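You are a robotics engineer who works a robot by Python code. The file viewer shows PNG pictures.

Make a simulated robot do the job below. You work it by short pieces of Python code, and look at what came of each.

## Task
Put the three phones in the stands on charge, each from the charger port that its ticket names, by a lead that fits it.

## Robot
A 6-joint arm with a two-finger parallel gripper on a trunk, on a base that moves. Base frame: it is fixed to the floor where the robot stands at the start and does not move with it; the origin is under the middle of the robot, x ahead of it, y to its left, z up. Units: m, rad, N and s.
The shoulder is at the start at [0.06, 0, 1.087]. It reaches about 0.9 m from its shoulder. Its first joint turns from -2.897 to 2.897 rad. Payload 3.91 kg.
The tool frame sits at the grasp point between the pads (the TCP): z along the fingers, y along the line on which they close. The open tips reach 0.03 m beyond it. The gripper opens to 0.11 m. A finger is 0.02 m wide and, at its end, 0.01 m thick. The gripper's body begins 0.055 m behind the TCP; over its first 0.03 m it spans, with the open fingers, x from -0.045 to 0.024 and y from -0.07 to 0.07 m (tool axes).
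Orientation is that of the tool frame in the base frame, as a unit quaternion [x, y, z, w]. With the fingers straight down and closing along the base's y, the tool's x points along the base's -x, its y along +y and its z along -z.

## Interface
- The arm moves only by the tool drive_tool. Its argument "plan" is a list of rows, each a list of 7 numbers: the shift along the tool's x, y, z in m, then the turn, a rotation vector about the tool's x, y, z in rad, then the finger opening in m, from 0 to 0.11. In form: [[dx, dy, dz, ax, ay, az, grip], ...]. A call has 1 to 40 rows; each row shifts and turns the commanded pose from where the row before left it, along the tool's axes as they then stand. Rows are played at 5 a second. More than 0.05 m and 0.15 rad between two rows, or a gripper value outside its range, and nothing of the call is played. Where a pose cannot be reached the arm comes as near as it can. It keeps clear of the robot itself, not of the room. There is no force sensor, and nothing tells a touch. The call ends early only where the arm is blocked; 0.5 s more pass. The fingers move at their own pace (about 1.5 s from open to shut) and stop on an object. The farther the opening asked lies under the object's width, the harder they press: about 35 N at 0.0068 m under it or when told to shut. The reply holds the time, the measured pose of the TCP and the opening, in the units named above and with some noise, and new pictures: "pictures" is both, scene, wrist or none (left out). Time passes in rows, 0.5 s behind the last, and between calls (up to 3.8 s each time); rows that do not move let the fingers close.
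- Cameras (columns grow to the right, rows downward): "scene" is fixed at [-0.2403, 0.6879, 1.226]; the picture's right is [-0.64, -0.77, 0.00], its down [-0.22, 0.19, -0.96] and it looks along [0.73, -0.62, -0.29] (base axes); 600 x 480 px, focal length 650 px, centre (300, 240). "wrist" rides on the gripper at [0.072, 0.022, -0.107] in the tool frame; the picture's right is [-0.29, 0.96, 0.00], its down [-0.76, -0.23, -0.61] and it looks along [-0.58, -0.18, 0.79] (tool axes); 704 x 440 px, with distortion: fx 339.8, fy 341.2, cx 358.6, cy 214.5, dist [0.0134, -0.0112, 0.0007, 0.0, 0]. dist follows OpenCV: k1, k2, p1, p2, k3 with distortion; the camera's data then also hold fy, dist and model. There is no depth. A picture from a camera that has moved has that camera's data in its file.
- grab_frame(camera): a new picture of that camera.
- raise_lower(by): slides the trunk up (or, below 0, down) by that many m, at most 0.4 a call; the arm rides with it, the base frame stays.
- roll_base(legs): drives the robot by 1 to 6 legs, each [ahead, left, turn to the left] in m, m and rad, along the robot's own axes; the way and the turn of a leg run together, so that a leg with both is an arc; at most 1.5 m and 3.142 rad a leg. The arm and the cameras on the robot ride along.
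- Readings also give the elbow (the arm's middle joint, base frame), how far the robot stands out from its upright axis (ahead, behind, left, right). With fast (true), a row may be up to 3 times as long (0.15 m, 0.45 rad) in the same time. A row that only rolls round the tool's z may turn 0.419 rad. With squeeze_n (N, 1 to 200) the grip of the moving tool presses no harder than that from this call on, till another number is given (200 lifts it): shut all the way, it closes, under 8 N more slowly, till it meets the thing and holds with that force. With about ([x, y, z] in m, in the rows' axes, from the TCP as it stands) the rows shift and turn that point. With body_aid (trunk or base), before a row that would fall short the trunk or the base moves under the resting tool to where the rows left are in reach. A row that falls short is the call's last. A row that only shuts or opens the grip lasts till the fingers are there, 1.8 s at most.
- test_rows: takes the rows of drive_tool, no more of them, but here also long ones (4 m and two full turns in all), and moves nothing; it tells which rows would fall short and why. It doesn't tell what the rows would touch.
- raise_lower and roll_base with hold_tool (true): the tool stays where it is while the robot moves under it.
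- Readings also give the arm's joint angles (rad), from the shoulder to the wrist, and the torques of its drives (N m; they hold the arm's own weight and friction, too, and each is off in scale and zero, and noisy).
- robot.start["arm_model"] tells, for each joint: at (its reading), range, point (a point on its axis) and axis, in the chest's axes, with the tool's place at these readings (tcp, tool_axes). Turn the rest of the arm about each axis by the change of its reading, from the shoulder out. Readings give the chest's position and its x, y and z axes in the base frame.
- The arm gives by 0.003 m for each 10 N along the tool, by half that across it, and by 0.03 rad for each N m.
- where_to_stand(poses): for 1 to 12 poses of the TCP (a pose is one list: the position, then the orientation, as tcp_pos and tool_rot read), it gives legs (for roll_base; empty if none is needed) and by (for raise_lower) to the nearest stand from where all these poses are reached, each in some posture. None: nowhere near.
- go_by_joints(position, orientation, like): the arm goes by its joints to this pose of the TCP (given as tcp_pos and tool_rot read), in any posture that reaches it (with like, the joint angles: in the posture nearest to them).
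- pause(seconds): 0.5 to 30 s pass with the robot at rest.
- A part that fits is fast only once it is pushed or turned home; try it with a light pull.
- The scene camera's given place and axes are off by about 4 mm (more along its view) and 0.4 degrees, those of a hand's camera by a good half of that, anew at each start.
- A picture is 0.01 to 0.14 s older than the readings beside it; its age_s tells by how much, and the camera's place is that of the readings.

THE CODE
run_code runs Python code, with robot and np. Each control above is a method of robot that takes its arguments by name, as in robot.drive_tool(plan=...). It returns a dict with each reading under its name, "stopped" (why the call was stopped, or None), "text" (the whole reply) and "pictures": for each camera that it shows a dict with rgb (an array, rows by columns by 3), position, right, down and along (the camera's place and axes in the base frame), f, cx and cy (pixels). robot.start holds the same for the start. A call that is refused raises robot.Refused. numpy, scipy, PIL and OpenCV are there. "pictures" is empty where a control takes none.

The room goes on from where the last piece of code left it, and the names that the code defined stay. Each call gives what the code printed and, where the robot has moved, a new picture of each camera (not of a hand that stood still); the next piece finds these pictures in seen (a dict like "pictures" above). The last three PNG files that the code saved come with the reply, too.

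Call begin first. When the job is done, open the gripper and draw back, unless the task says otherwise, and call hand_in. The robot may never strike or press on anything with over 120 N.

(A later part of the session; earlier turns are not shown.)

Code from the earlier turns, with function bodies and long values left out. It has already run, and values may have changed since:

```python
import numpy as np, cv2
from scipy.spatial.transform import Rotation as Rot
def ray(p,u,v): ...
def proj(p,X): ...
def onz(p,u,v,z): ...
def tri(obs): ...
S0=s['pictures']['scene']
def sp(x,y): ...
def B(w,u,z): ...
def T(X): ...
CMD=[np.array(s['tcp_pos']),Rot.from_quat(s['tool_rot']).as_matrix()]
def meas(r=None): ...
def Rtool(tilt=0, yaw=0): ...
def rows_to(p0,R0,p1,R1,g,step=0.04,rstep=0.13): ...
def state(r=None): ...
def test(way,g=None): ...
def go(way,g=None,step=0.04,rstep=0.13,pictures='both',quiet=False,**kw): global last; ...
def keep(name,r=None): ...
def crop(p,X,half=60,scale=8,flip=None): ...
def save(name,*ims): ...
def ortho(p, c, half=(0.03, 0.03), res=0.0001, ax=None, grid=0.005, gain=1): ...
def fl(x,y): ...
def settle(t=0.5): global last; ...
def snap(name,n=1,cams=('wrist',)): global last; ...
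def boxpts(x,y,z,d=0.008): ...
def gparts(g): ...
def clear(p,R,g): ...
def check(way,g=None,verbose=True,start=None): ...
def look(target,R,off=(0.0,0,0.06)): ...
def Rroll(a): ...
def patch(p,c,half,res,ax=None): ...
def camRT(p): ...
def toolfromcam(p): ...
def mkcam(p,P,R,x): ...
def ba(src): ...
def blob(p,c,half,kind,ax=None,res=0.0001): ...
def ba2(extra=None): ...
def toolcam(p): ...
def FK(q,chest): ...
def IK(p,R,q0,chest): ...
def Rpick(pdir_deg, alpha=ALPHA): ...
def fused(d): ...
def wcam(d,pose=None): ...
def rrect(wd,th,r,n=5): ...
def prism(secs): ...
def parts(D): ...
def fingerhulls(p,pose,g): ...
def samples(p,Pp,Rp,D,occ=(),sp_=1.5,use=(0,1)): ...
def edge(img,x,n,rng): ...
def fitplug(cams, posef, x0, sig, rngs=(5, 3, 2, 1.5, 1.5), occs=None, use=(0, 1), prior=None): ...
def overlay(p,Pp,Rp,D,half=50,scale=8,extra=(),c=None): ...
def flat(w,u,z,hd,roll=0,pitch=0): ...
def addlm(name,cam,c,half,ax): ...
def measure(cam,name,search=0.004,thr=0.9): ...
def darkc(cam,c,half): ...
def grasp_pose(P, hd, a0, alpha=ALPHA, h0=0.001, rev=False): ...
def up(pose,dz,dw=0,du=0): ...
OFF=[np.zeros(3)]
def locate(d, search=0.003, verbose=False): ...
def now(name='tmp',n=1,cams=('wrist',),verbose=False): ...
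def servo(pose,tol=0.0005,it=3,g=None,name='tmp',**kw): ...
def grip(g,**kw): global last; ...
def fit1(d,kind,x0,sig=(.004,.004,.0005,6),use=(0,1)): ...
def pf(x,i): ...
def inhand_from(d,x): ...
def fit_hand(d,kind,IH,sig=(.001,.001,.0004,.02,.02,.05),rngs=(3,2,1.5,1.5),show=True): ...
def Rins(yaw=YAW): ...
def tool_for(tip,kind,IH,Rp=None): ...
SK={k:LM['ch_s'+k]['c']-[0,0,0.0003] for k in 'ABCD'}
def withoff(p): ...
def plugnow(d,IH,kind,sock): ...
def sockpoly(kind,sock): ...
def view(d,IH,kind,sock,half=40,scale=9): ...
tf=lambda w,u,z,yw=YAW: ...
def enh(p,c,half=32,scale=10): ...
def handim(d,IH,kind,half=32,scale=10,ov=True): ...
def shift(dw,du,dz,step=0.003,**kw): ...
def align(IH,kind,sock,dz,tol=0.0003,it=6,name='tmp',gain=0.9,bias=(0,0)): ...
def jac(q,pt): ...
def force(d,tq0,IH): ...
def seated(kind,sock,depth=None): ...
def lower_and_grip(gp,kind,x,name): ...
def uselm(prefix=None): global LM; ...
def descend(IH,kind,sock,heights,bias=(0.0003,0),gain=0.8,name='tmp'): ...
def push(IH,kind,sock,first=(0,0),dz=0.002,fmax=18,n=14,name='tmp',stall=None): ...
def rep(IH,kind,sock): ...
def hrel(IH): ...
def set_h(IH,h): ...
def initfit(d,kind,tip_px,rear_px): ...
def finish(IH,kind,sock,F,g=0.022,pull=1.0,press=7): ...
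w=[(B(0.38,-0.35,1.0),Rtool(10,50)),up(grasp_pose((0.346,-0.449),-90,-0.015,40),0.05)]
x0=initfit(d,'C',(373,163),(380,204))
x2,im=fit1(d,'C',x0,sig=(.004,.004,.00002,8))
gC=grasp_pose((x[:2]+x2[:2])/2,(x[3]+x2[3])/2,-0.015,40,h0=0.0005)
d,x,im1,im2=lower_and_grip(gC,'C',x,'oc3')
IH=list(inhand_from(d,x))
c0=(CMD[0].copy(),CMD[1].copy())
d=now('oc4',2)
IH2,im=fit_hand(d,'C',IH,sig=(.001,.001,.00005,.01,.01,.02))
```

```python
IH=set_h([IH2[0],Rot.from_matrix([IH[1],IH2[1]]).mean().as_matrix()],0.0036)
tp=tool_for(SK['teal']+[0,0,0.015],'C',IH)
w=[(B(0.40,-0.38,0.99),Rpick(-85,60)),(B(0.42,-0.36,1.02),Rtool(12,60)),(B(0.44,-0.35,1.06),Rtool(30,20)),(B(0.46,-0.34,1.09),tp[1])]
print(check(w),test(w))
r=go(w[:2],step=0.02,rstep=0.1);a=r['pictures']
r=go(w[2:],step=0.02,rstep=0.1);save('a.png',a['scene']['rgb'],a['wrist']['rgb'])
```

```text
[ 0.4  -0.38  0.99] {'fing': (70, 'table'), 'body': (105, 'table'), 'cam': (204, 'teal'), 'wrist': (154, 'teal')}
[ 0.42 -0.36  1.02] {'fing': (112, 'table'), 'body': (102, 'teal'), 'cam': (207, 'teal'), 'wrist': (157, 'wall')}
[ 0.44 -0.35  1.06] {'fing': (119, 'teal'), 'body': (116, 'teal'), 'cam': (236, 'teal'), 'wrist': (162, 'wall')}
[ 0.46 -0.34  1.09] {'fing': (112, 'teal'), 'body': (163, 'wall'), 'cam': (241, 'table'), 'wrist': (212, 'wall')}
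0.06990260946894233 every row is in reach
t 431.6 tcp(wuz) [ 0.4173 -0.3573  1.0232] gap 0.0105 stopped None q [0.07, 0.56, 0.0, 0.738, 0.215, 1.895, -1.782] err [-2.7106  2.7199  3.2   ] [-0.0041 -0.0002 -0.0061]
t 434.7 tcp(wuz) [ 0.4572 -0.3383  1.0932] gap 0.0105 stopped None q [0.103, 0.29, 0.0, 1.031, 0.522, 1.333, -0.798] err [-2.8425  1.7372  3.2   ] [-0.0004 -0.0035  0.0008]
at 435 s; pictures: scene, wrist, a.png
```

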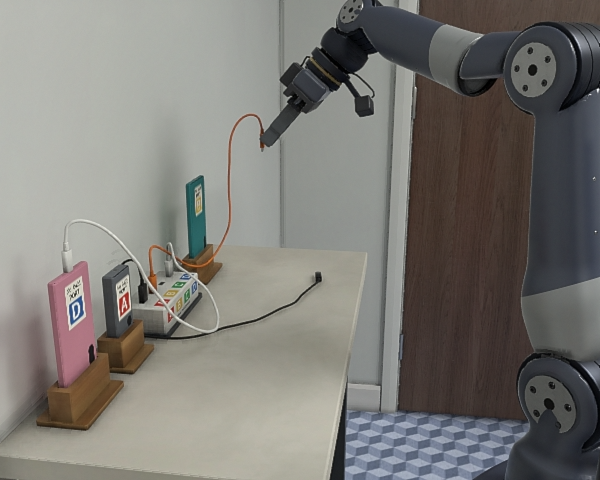

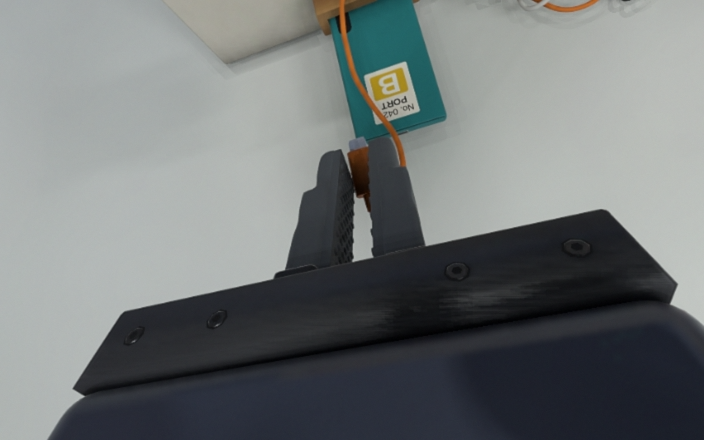

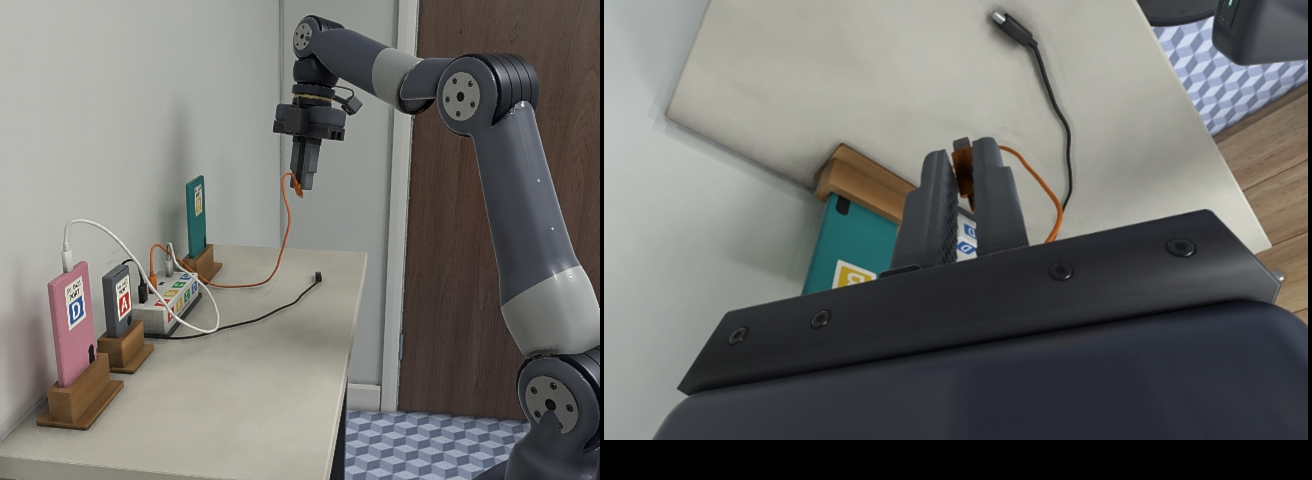

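```python
w=[(B(0.47,-0.23,1.11),tp[1]),(B(0.555,-0.22,1.10),tp[1])]
print(check(w),test(w))
r=go(w,step=0.012);a=r['pictures']
save('a.png',crop(a['scene'],(190,220),(110,120),4))
```

```text
[ 0.47 -0.23  1.11] {'fing': (112, 'teal'), 'body': (164, 'wall'), 'cam': (247, 'table'), 'wrist': (222, 'wall')}
[ 0.555 -0.22   1.1  ] {'fing': (52, 'wall'), 'body': (79, 'wall'), 'cam': (186, 'wall'), 'wrist': (137, 'wall')}
0.05180133496054595 every row is in reach
t 439.5 tcp(wuz) [ 0.5525 -0.2182  1.1071] gap 0.0105 stopped None q [-0.271, 0.314, 0.0, 0.962, 0.316, 1.229, -0.436] err [-2.5059  1.7718  7.1   ] [-0.0011 -0.0032 -0.001 ]
at 440 s; pictures: scene, wrist, a.png
```

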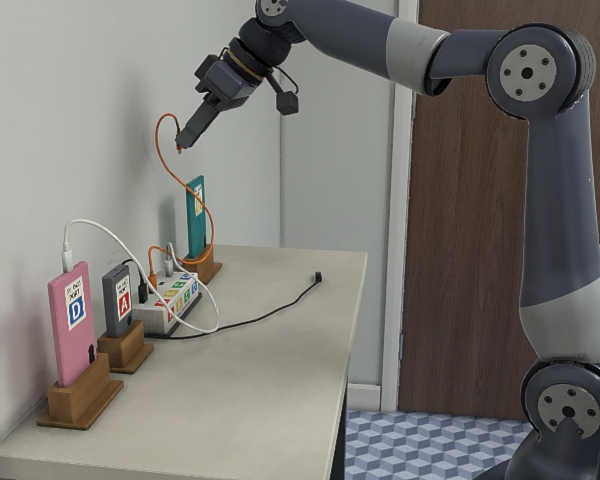

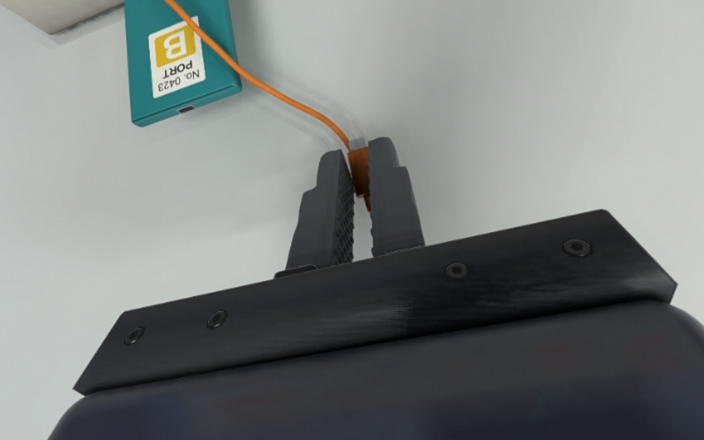

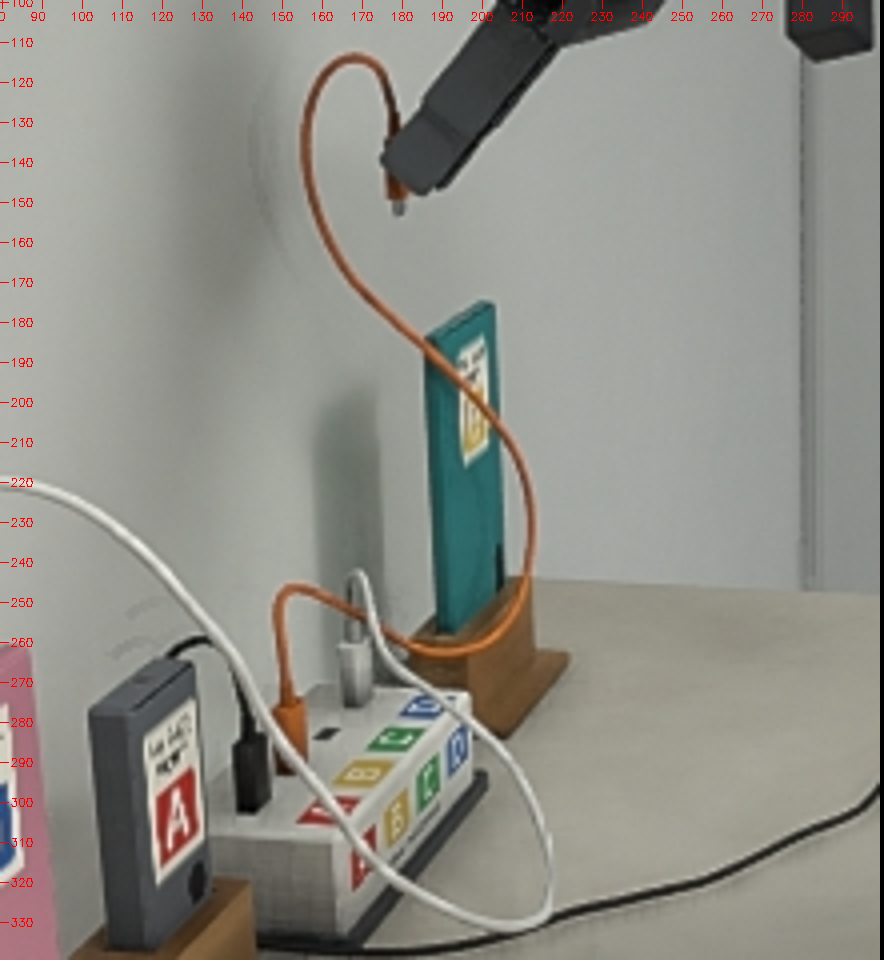

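```python
OFF[0]=B(0.0025,-0.0015,-0.005)
w=[withoff(tool_for(SK['teal']+[-0.005,0.10,0.02],'C',IH)),withoff(tool_for(SK['teal']+[0,0.0,0.018],'C',IH)),withoff(tool_for(SK['teal']+[0,0,0.010],'C',IH))]
print(check(w),test(w));r=go(w,step=0.008)
uselm('teal');d=now('ot1',3,('wrist','scene'),True)
save('b.png',view(d,IH,'C',SK['teal']),crop(d['scene'],(190,180),60,6))
```

```text
[ 0.5616 -0.2179  1.0641] {'fing': (45, 'wall'), 'body': (73, 'wall'), 'cam': (165, 'teal'), 'wrist': (131, 'wall')}
[ 0.5666 -0.3179  1.0621] {'fing': (19, 'teal'), 'body': (68, 'wall'), 'cam': (147, 'teal'), 'wrist': (126, 'wall')}
[ 0.5666 -0.3179  1.0541] {'fing': (11, 'teal'), 'body': (68, 'wall'), 'cam': (143, 'teal'), 'wrist': (126, 'wall')}
0.011118164607234618 every row is in reach
t 443.9 tcp(wuz) [ 0.5648 -0.3149  1.0591] gap 0.0105 stopped None q [-0.096, 0.475, 0.0, 0.888, 0.429, 1.21, -0.639] err [-1.8766  3.0234  5.0376] [-0.0011 -0.0032 -0.001 ]
  locate 7 rms 0.039 corr mm [ 0.0913 -0.4866 -0.0371]
  tip-socket mm [ 0.4828  0.7621 10.2846] tilt deg(w,u,z) [-0.0047 -0.1447  0.1345] lm 7 cmd-true [ 2.1099 -2.2099 -5.2252] tq [-0.68, -16.07, 1.91, -8.64, 0.46, -0.43, 0.03]
at 444 s; pictures: scene, wrist, b.png
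```

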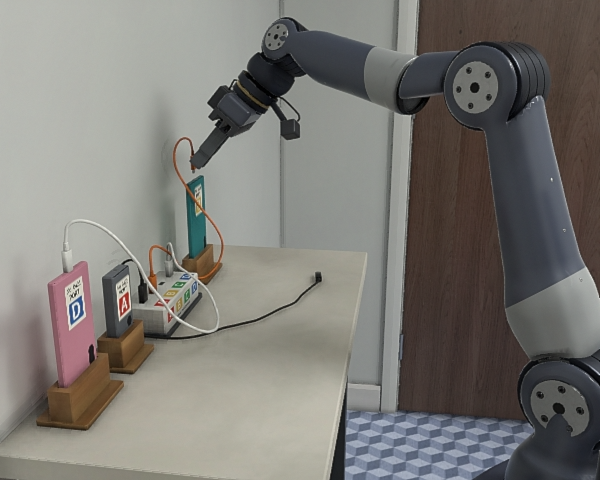

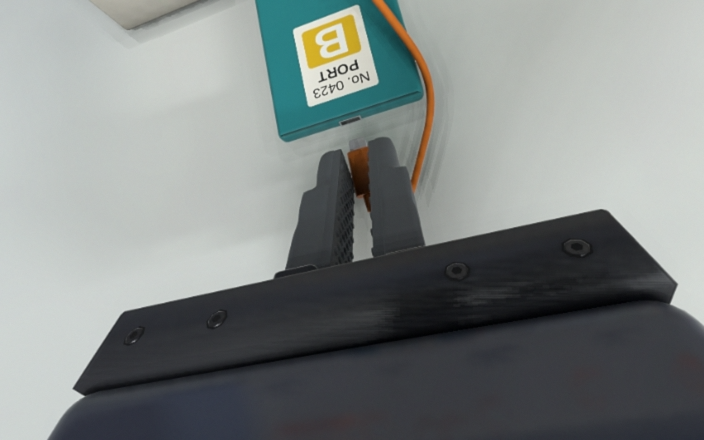

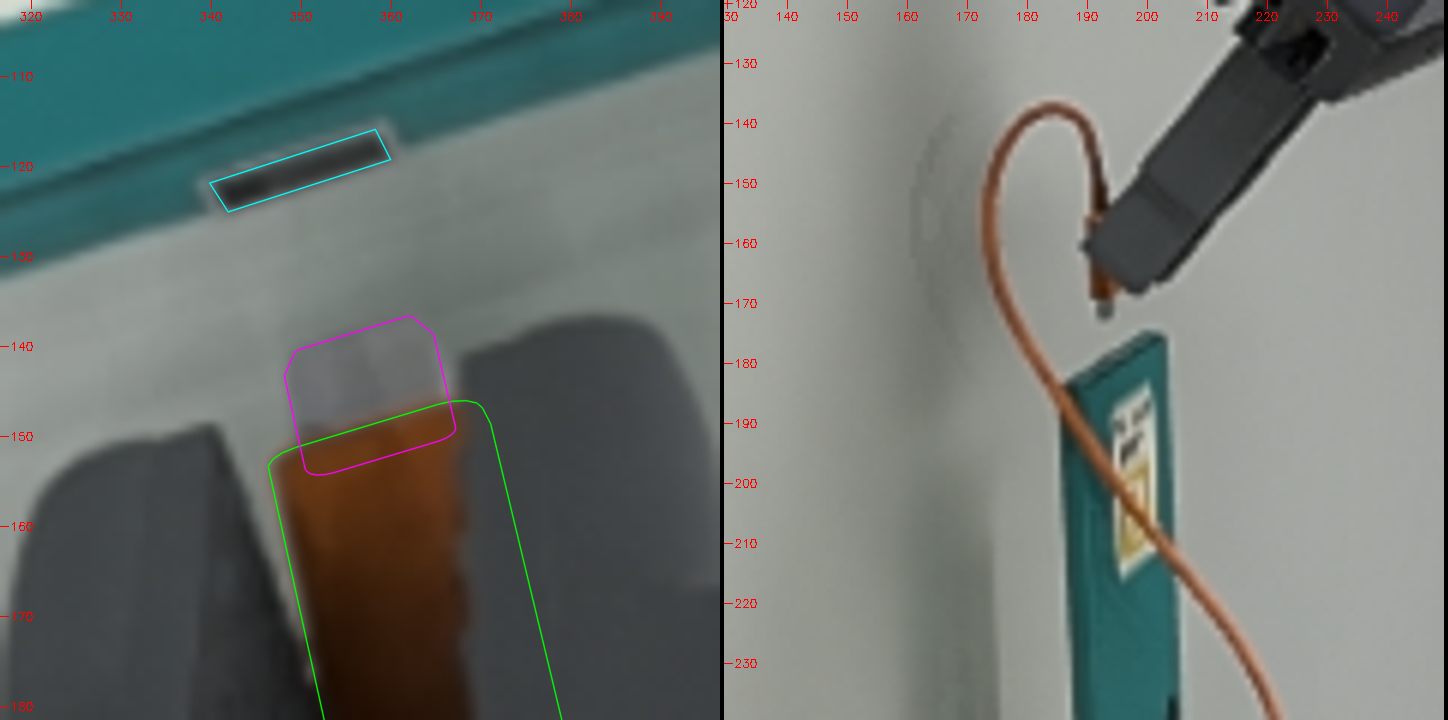

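```python
d,e=descend(IH,'C',SK['teal'],[0.008,0.0062,0.0046,0.003],bias=(0,0),gain=0.55)
TQ0=np.array(d['tq'])
d,e=descend(IH,'C',SK['teal'],[0.0013],bias=(0,0),gain=0.55)
if max(abs(e[0]),abs(e[1]))<0.0006:
    d,e,F=push(IH,'C',SK['teal'],first=(-e[0]*0.5,-e[1]*0.5),dz=0.0015,fmax=15,n=14)
d=now('ot3',3,('wrist','scene'),True)
save('b.png',view(d,IH,'C',SK['teal'],half=30,scale=12),crop(d['scene'],(194,175),20,18))
```

```text
tip-socket mm [ 0.488   0.7984 10.3176] tilt deg(w,u,z) [-0.0119 -0.1432  0.1357] lm 7 cmd-true [ 2.1036 -2.2503 -5.2587] tq [-0.44, -16.22, 1.87, -8.73, 0.45, -0.43, 0.02]
  tip-socket mm [0.5888 0.5141 8.0973] tilt deg(w,u,z) [-0.0407 -0.042   0.0931] lm 7 cmd-true [ 1.6703 -2.4407 -5.3973] tq [-0.47, -16.07, 1.74, -9.0, 0.43, -0.41, 0.05]
  tip-socket mm [-0.5403 -0.1942  6.4886] tilt deg(w,u,z) [-0.0148 -0.0855  0.0397] lm 7 cmd-true [ 2.5024 -2.0207 -5.6683] tq [-0.77, -16.09, 1.65, -8.92, 0.45, -0.41, 0.03]
  tip-socket mm [-0.5074  0.3159  4.0314] tilt deg(w,u,z) [-0.0316 -0.0674  0.0442] lm 7 cmd-true [ 2.7553 -2.4327 -5.1069] tq [-0.39, -15.71, 1.7, -8.86, 0.47, -0.4, 0.02]
  tip-socket mm [ 0.123  -0.4949  2.9109] tilt deg(w,u,z) [-0.0417 -0.121   0.04  ] lm 7 cmd-true [ 2.4376 -1.8038 -4.9957] tq [-0.47, -16.25, 1.58, -8.88, 0.45, -0.42, 0.04]
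  tip-socket mm [ 0.1297 -0.4895  2.8869] tilt deg(w,u,z) [-0.0377 -0.1191  0.0394] lm 7 cmd-true [ 2.4297 -1.8069 -4.9726] tq [-0.37, -16.0, 1.76, -8.65, 0.45, -0.41, 0.04]
  tip-socket mm [-0.3458 -0.3611  1.619 ] tilt deg(w,u,z) [ 0.0055 -0.1798  0.0653] lm 6 cmd-true [ 2.8724 -1.6281 -5.2671] tq [-0.28, -15.96, 1.72, -8.53, 0.41, -0.43, 0.06]
  e mm [-0.17 -0.05  0.61] F [-0.3  0.2  2. ] tilt [ 0.01 -0.29  0.07] lm 6
  e mm [-0.44 -0.08 -0.32] F [-0.   0.3  4.3] tilt [-0.04 -0.32  0.06] lm 6
  e mm [-0.79 -0.1  -0.5 ] F [-0.2  0.4  5.6] tilt [-0.01 -0.44  0.08] lm 6
not entering
  locate 6 rms 0.033 corr mm [-0.095  -0.3004 -0.4776]
  tip-socket mm [-0.7925 -0.1024 -0.504 ] tilt deg(w,u,z) [-0.0105 -0.4427  0.08  ] lm 6 cmd-true [ 3.6574 -1.7101 -7.5354] tq [-0.37, -12.79, 1.77, -6.64, -0.07, 0.19, 0.04]
at 455 s; pictures: scene, wrist, b.png
```

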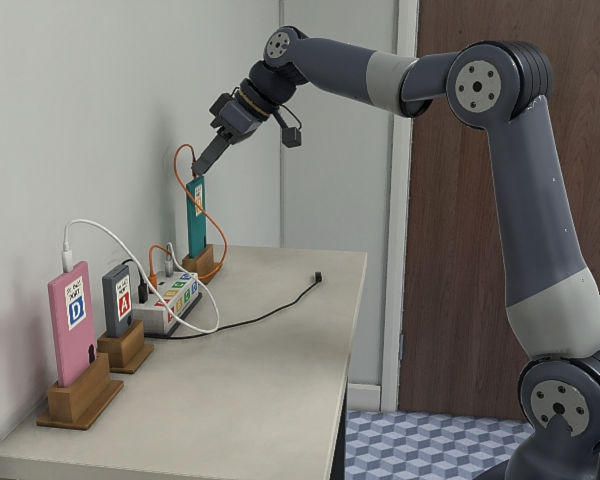

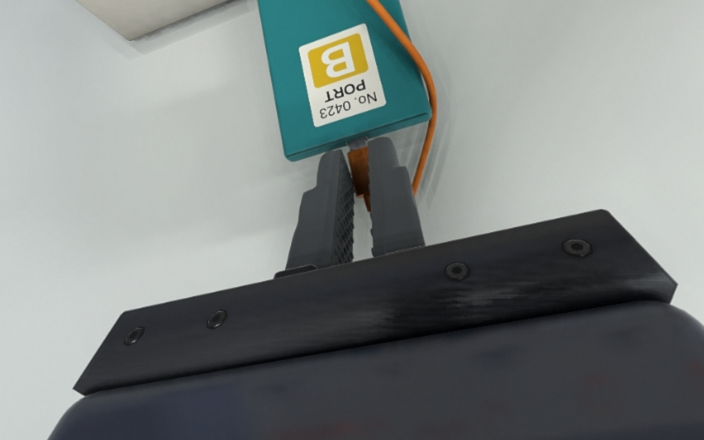

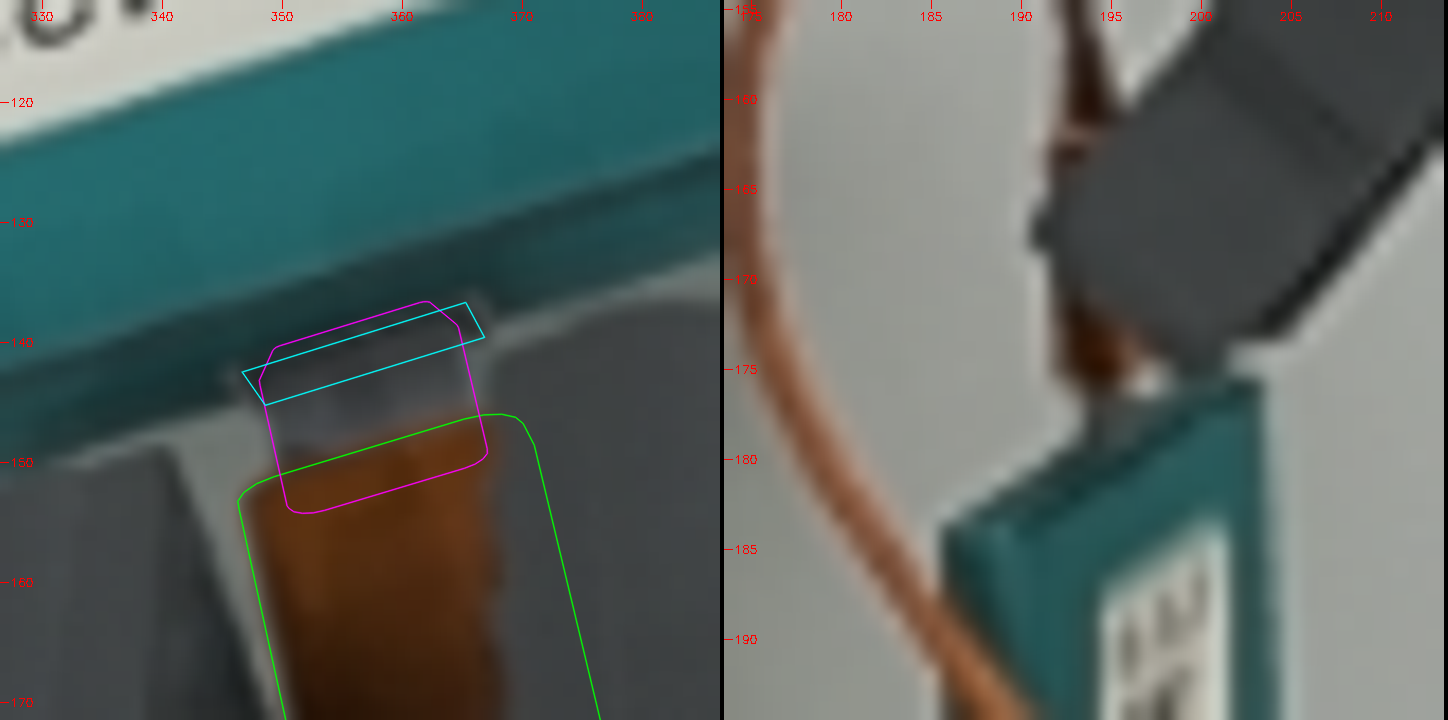

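```python
for i,dd in enumerate([(0.0004,0,-0.001),(0,0,-0.0015),(0,0,-0.0015)]):
    shift(*dd,step=0.001);e,F=rep(IH,'C',SK['teal'])
d=now('ot4',3,('wrist','scene'),True)
save('b.png',view(d,IH,'C',SK['teal'],half=30,scale=12),crop(d['scene'],(194,175),20,18))
```

```text
e mm [-0.4  -0.13 -0.99] F [-0.7  0.1  7.4]
  e mm [-0.08 -0.18 -2.03] F [-1.   0.2  7.8]
  e mm [-0.45 -0.08 -2.44] F [-0.6  0.4  9.8]
  locate 6 rms 0.016 corr mm [-0.4415  0.2822  0.0422]
  tip-socket mm [-0.4779 -0.0968 -2.4323] tilt deg(w,u,z) [-0.1752 -0.8839  0.0561] lm 6 cmd-true [ 4.0187 -1.8289 -9.4214] tq [-0.34, -10.43, 1.79, -4.74, -0.38, 0.64, 0.02]
at 459 s; pictures: scene, wrist, b.png
```

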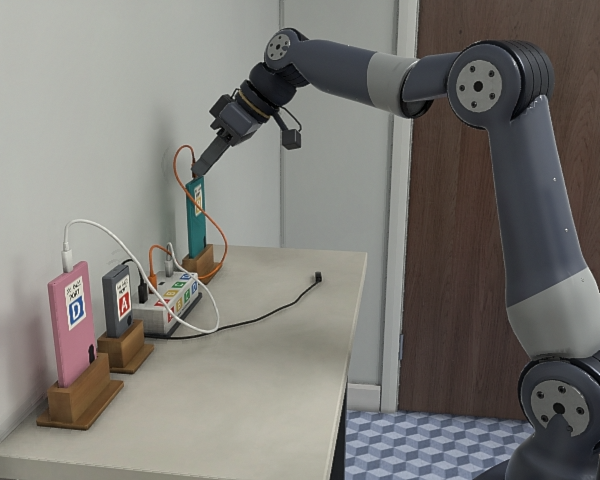

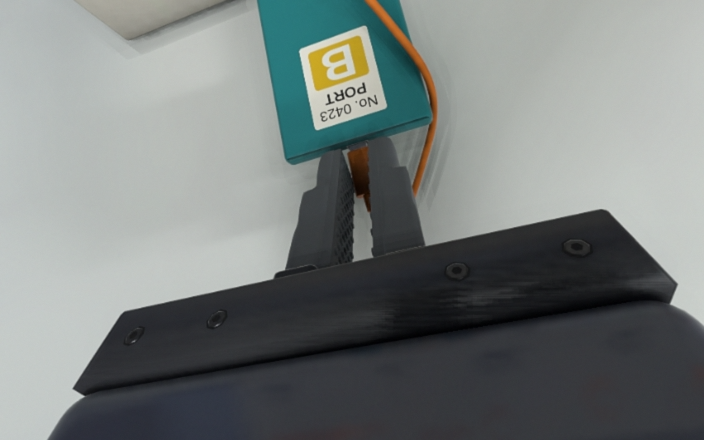

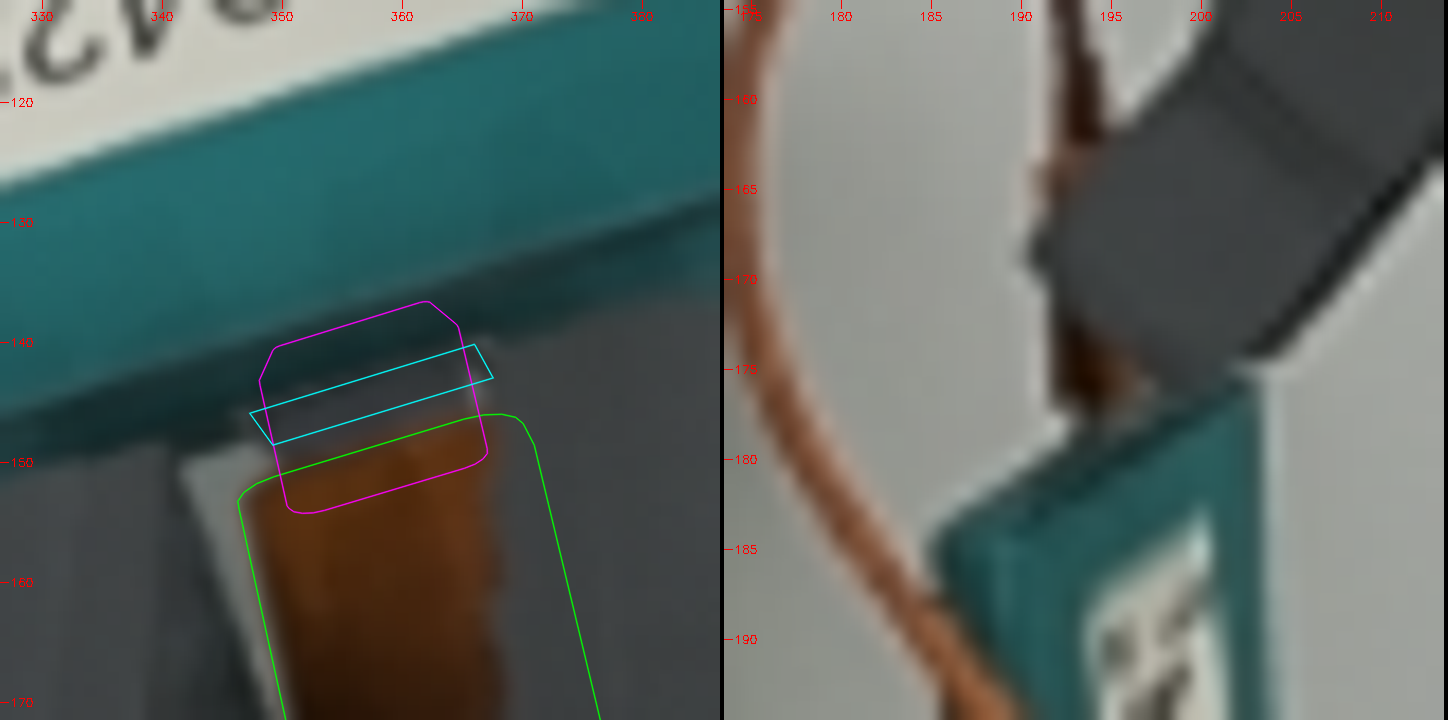

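```python
d,e,F=push(IH,'C',SK['teal'],dz=0.0015,fmax=15,n=8)
d=now('ot5',3,('wrist','scene'),True)
save('b.png',view(d,IH,'C',SK['teal'],half=30,scale=12),crop(d['scene'],(194,175),20,18))
```

```text
e mm [-0.48 -0.04 -2.61] F [-1.2 -1.3 10.4] tilt [-0.34 -0.92 -0.08] lm 6
  e mm [-0.15  0.16 -5.18] F [-1.  -0.   8.8] tilt [-0.16 -0.81  0.06] lm 6
  e mm [-0.35  0.22 -6.05] F [-1.  -1.7 10.8] tilt [-0.32 -0.86 -0.11] lm 6
  e mm [-0.28  0.21 -6.12] F [-0.8 -0.6 12.6] tilt [-0.27 -0.98  0.01] lm 6
  locate 6 rms 0.033 corr mm [-0.495  -0.3643  0.8529]
  tip-socket mm [-0.2895  0.2135 -6.1187] tilt deg(w,u,z) [-0.2688 -0.9785  0.01  ] lm 6 cmd-true [  3.8889  -2.217  -11.694 ] tq [-0.98, -8.58, 1.61, -3.14, -0.48, 1.13, 0.05]
at 464 s; pictures: scene, wrist, b.png
```

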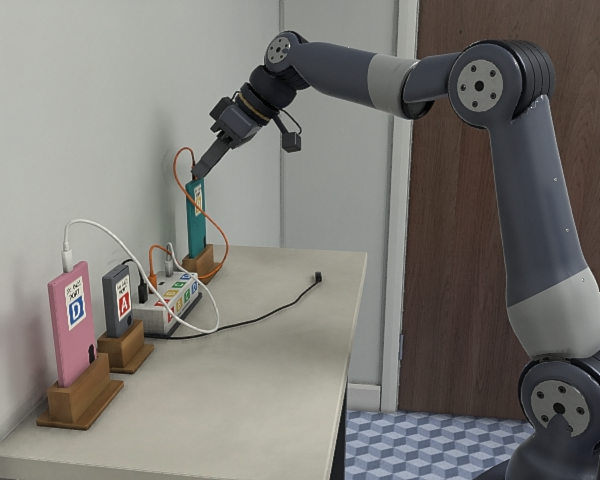

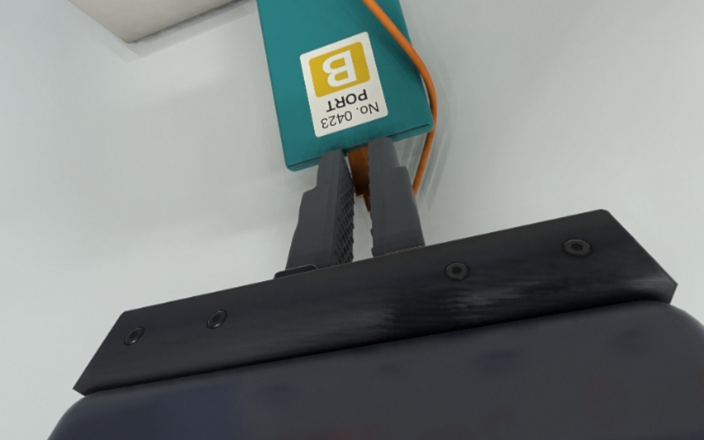

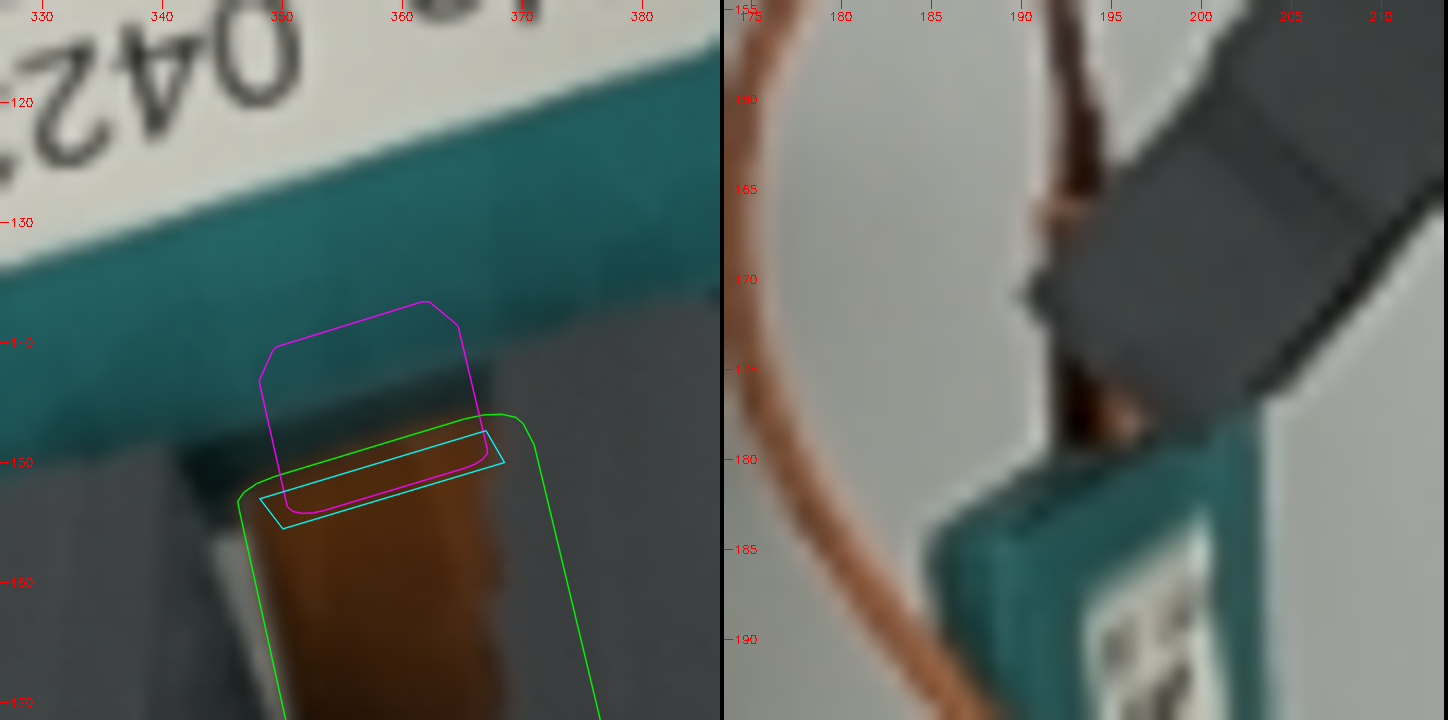

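```python
shift(0,0,-0.001,step=0.001);e,F=rep(IH,'C',SK['teal'])
shift(-0.0006,0,0)
d=finish(IH,'C',SK['teal'],F)
save('b.png',crop(d['scene'],(195,180),40,10))
```

```text
e mm [-0.41  0.22 -6.08] F [-0.6 -2.  13.8]
  e mm [-0.28  0.21 -6.17] F [-0.6  0.4  3.7]
  e mm [ 0.05  0.07 -6.29] F [ 0.1  0.2 -0.2]
  e mm [-0.26  0.17 -6.15] F [-0.5  0.6  6.7]
  e mm [-0.17  0.19 -6.19] F [-0.7  0.  -0.3]
t 471.9 tcp(wuz) [ 0.5643 -0.3166  1.0429] gap 0.0219 stopped None q [-0.094, 0.471, 0.0, 0.941, 0.436, 1.166, -0.66] err [-2.2171  1.6324  4.4391] [ 0.0009 -0.0019 -0.001 ]
t 473.7 tcp(wuz) [ 0.5259 -0.3148  1.0718] gap 0.0219 stopped None q [-0.044, 0.387, 0.0, 0.969, 0.454, 1.237, -0.684] err [-2.6741  3.7802  2.8766] [ 0.0009 -0.0019 -0.001 ]
  locate 6 rms 0.029 corr mm [-0.6155 -0.6545  0.5936]
at 474 s; pictures: scene, wrist, a.png, b.png
```

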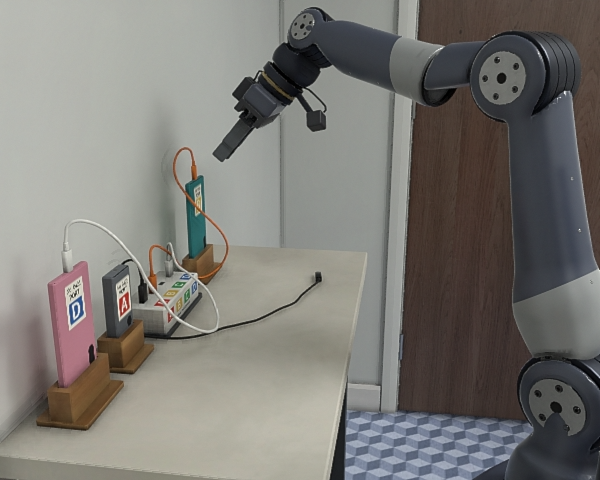

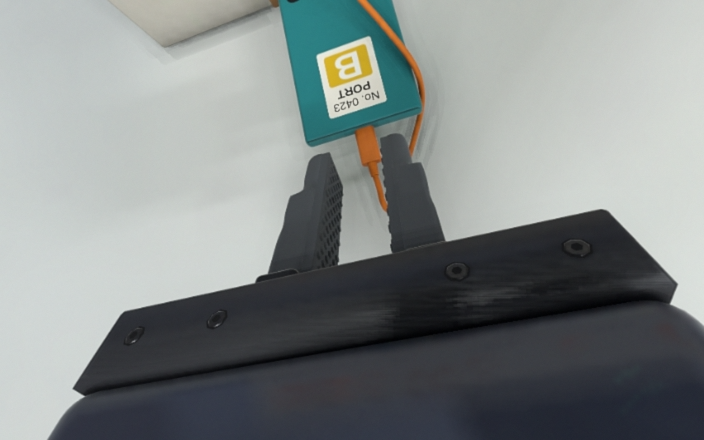

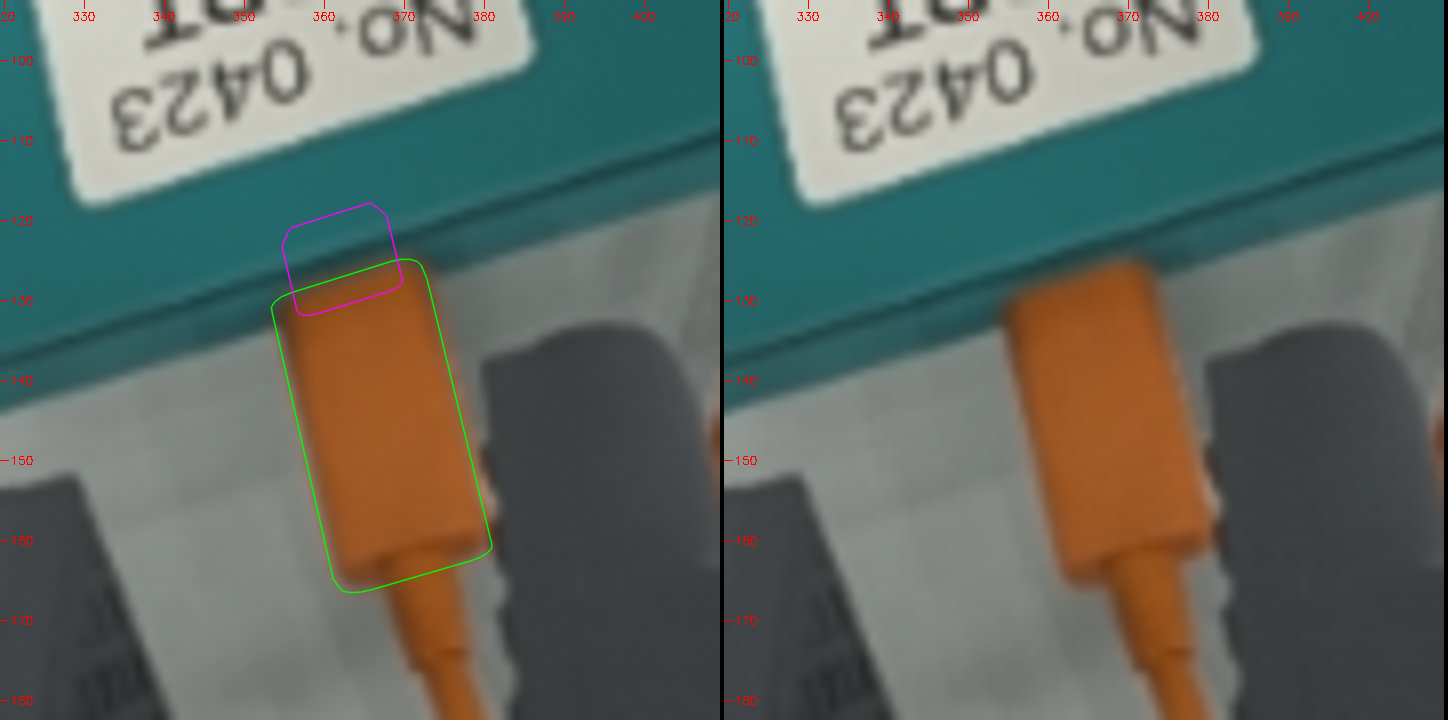

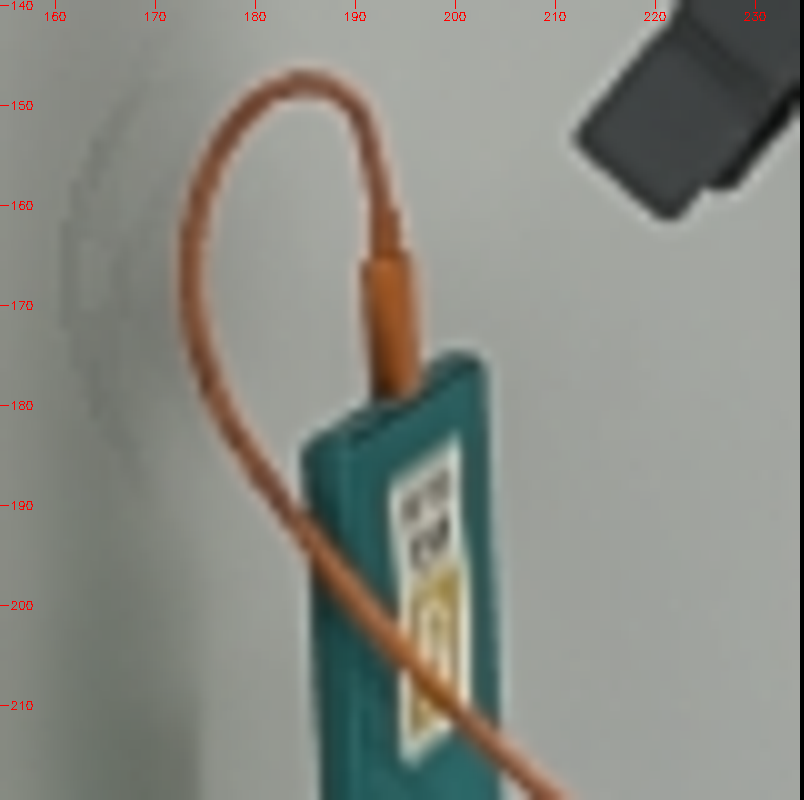

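```python
uselm()
print(T(onz(S0,318,277,0.856)))
w=[(B(0.44,-0.32,1.06),Rtool(30)),(B(0.39,-0.31,0.95),Rtool(5))]
print(check(w,g=0.09),test(w));go(w[:1],pictures=None);go(w[1:],g=0.09,pictures=None);d=now('br1',2)
save('a.png',ortho(d['cam'],(0.39,-0.31,0.8555),(0.05,0.04),0.00012,grid=0.01))
```

```text
[ 0.3958 -0.325   0.856 ]
[ 0.44 -0.32  1.06] {'fing': (58, 'teal'), 'body': (121, 'wall'), 'cam': (199, 'teal'), 'wrist': (176, 'wall')}
[ 0.39 -0.31  0.95] {'fing': (69, 'table'), 'body': (147, 'teal'), 'cam': (188, 'table'), 'wrist': (179, 'teal')}
0.05761495604407826 every row is in reach
t 475.4 tcp(wuz) [ 0.438 -0.318  1.064] gap 0.0219 stopped None q [0.045, 0.264, 0.0, 1.086, 0.363, 1.405, -0.757] err [-2.0117  2.0386  4.    ] [-0.0022 -0.0048 -0.0007]
t 477.3 tcp(wuz) [ 0.3862 -0.3061  0.9554] gap 0.0903 stopped None q [-0.03, 0.314, 0.0, 1.267, 0.059, 1.496, -0.695] err [-3.7938  3.8537  5.4   ] [-0.0055 -0.0003 -0.0009]
at 478 s; pictures: scene, wrist, a.png
```

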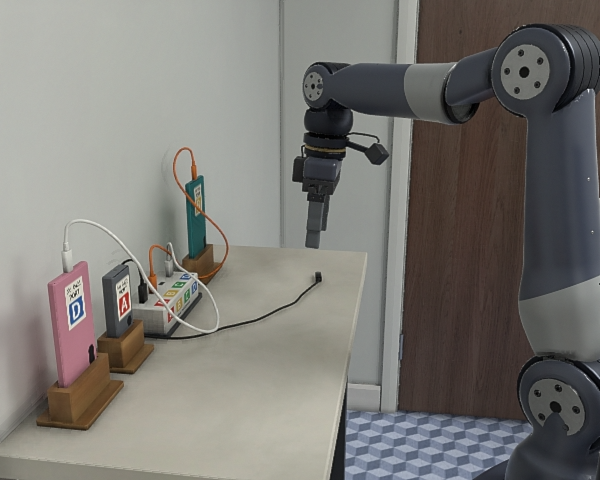

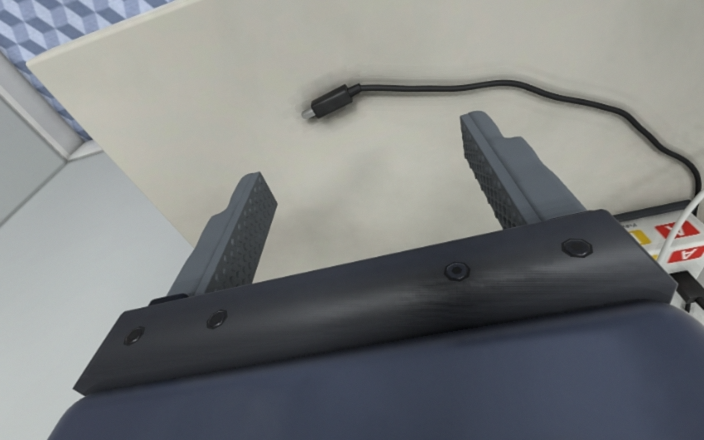

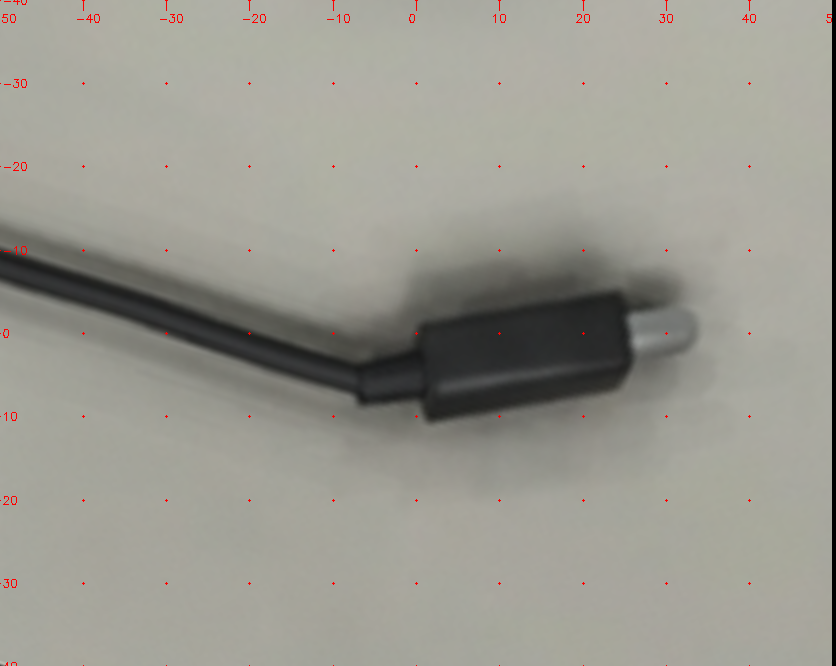

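```python
x2,im=fit1(d,'R',[0.3891,-0.3349,0.8556,-81],sig=(.004,.004,.00002,8))
grip(0.024)
gC=grasp_pose(x2[:2],x2[3],-0.0175,40,h0=0.0005)
w=[(B(0.385,-0.31,0.96),Rtool(15,50)),up(gC,0.05),up(gC,0.012)];print(check(w+[gC]),test(w+[gC]))
go(w[:2],pictures=None);OFF[0]=B(0.001,-0.001,-0.003)
d=servo(w[2],it=2,name='br2',step=0.015)
x,im2=fit1(d,'R',x2,sig=(.004,.004,.00002,8));save('a.png',im,im2)
```

```text
plug [  0.3891  -0.3343   0.8556 -80.3983] sd [0.     0.0001 0.     0.181 ] rms 0.08 64
t 479.0 tcp(wuz) [ 0.3878 -0.306   0.9563] gap 0.024 stopped None q [-0.03, 0.316, 0.0, 1.264, 0.059, 1.497, -0.693] err [-2.2414  3.954   6.3   ] [-0.0062  0.0016 -0.0009]
[ 0.385 -0.31   0.96 ] {'fing': (70, 'table'), 'body': (124, 'teal'), 'cam': (175, 'table'), 'wrist': (177, 'teal')}
[ 0.3834 -0.3007  0.9281] {'fing': (51, 'table'), 'body': (79, 'table'), 'cam': (182, 'table'), 'wrist': (136, 'table')}
[ 0.3834 -0.3007  0.8901] {'fing': (13, 'table'), 'body': (41, 'table'), 'cam': (147, 'table'), 'wrist': (98, 'table')}
[ 0.3834 -0.3007  0.8781] {'fing': (1, 'table'), 'body': (29, 'table'), 'cam': (135, 'table'), 'wrist': (86, 'table')}
0.0011999999999999789 every row is in reach
t 483.0 tcp(wuz) [ 0.3811 -0.2988  0.9321] gap 0.024 stopped None q [-0.394, 0.134, 0.0, 1.775, -0.948, 0.979, -1.613] err [-2.3246  1.8967  3.9559] [ 0.0036  0.0034 -0.003 ]
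  servo err mm [ 0.3486 -1.3004 -1.5236] rot [-0.0026  0.0011  0.0011] lm 0
  servo err mm [-0.6156 -0.0752 -0.7695] rot [-0.003   0.0009  0.0021] lm 0
plug [  0.3901  -0.3327   0.8556 -80.7781] sd [0.     0.0001 0.     0.1837] rms 0.29 80
at 486 s; pictures: scene, wrist, a.png
```

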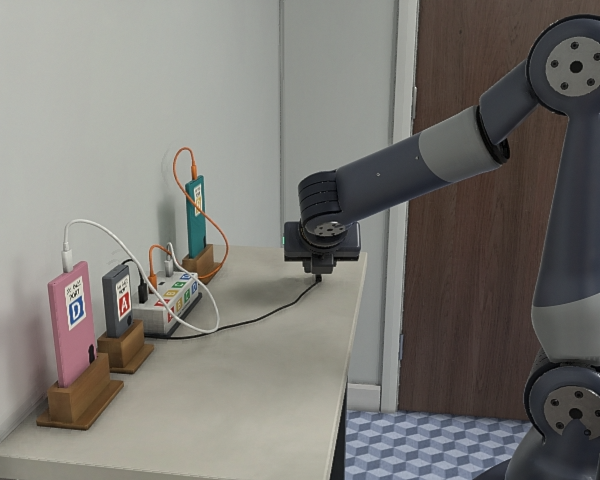

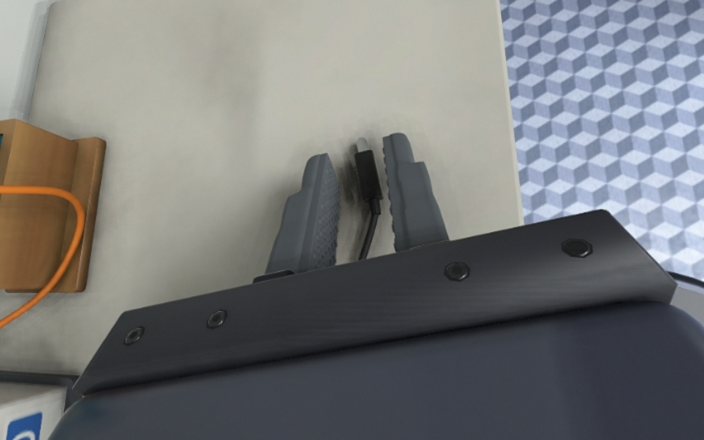

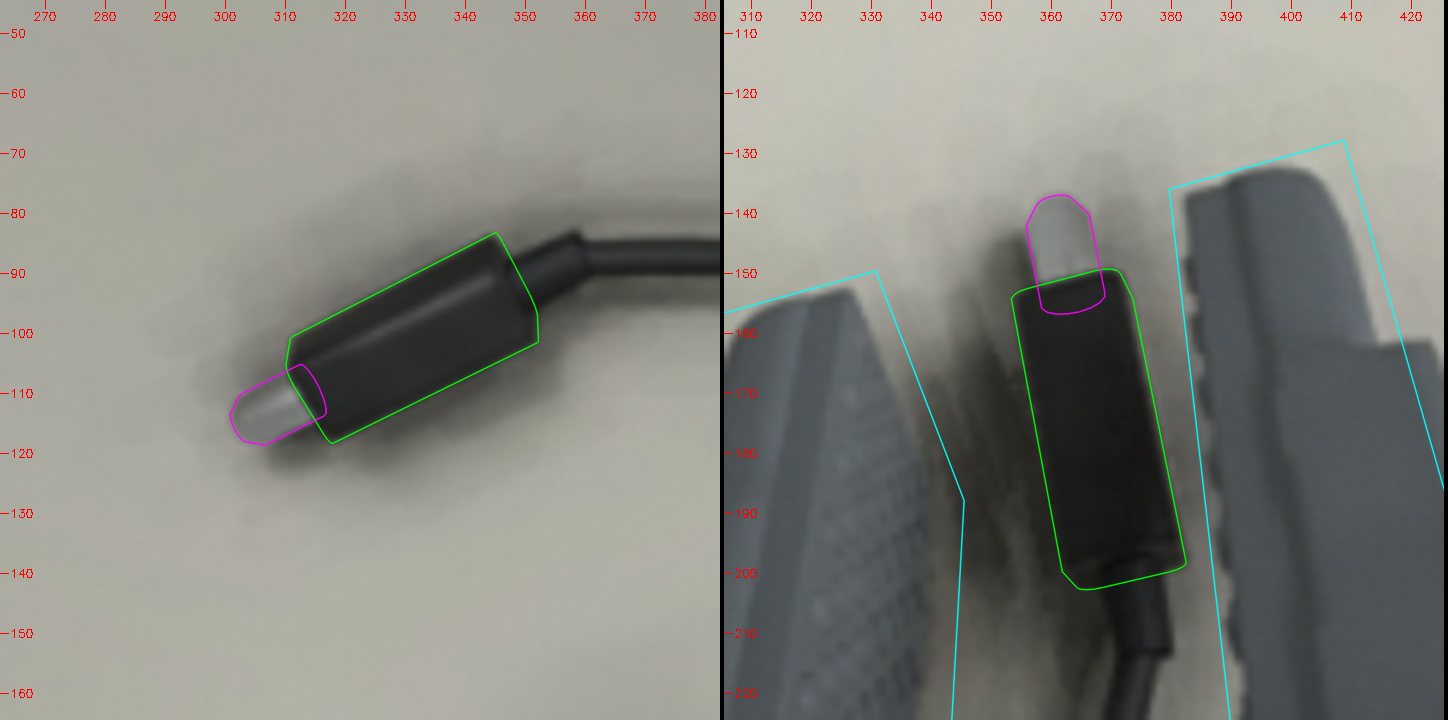

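```python
gC=grasp_pose((x[:2]+x2[:2])/2,(x[3]+x2[3])/2,-0.0175,40,h0=0.0005)
d,x,im1,im2=lower_and_grip(gC,'R',x,'br3');save('a.png',im1,im2)
IH=list(inhand_from(d,x));print(IH,hrel(IH))
c0=(CMD[0].copy(),CMD[1].copy())
go([up(c0,0.015)],step=0.005,pictures=None)
go([up(c0,0.06,0.0,0.02)],step=0.015,pictures=None);d=now('br4',2)
IH2,im=fit_hand(d,'R',IH,sig=(.001,.001,.00005,.01,.01,.02));save('b.png',im)
```

```text
servo err mm [1.0817 0.0546 1.2292] rot [-0.0037  0.0003  0.0036] lm 0
  tcp-target mm [ 0.0714 -0.0702  0.2798] cmd-true [ 1.7433 -2.2509 -5.0437] [-0.27, -9.68, 1.66, -7.2, -0.71, 0.28, 0.02]
plug [  0.3896  -0.3326   0.8556 -81.3744] sd [0.     0.0001 0.     0.1584] rms 0.28 86
t 488.7 tcp(wuz) [ 0.3841 -0.2996  0.8786] gap 0.0087 stopped None q [-0.394, 0.223, 0.0, 1.857, -1.052, 0.887, -1.433] err [-1.7618  2.6113  5.2198] [ 0.0047  0.0014 -0.0037]
  tcp-target mm [ 0.8149 -0.8171  0.7871] 0.0087 [-0.67, -9.29, 1.87, -6.7, -0.5, 0.11, 0.04]
plug [  0.3915  -0.3334   0.8557 -80.3859] sd [0.0001 0.0001 0.     1.0243] rms 0.17 25
[array([ 0.0035, -0.001 ,  0.0405]), array([[ 0.6412,  0.0013,  0.7674],
       [ 0.0027, -1.    , -0.0006],
       [ 0.7674,  0.0024, -0.6412]])] 0.0036287611596156188
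t 490.4 tcp(wuz) [ 0.3844 -0.2996  0.8929] gap 0.0087 stopped None q [-0.394, 0.197, 0.0, 1.834, -1.019, 0.911, -1.487] err [-1.4795  2.6296  4.5198] [ 0.0044 -0.0011 -0.0046]
t 491.7 tcp(wuz) [ 0.3819 -0.2794  0.9366] gap 0.0087 stopped None q [-0.452, 0.12, 0.0, 1.773, -0.939, 1.033, -1.588] err [-3.9227  2.8788  3.2198] [ 0.0044 -0.0011 -0.0046]
  inhand d(a,b,h)mm [ 0.0184 -0.092   0.0004] rot deg [-0.048  -0.5523 -0.1862] sd [0.0568 0.0987 0.05  ] [0.5688 0.4541 0.8104] rms 0.18 25
at 492 s; pictures: scene, wrist, a.png, b.png
```

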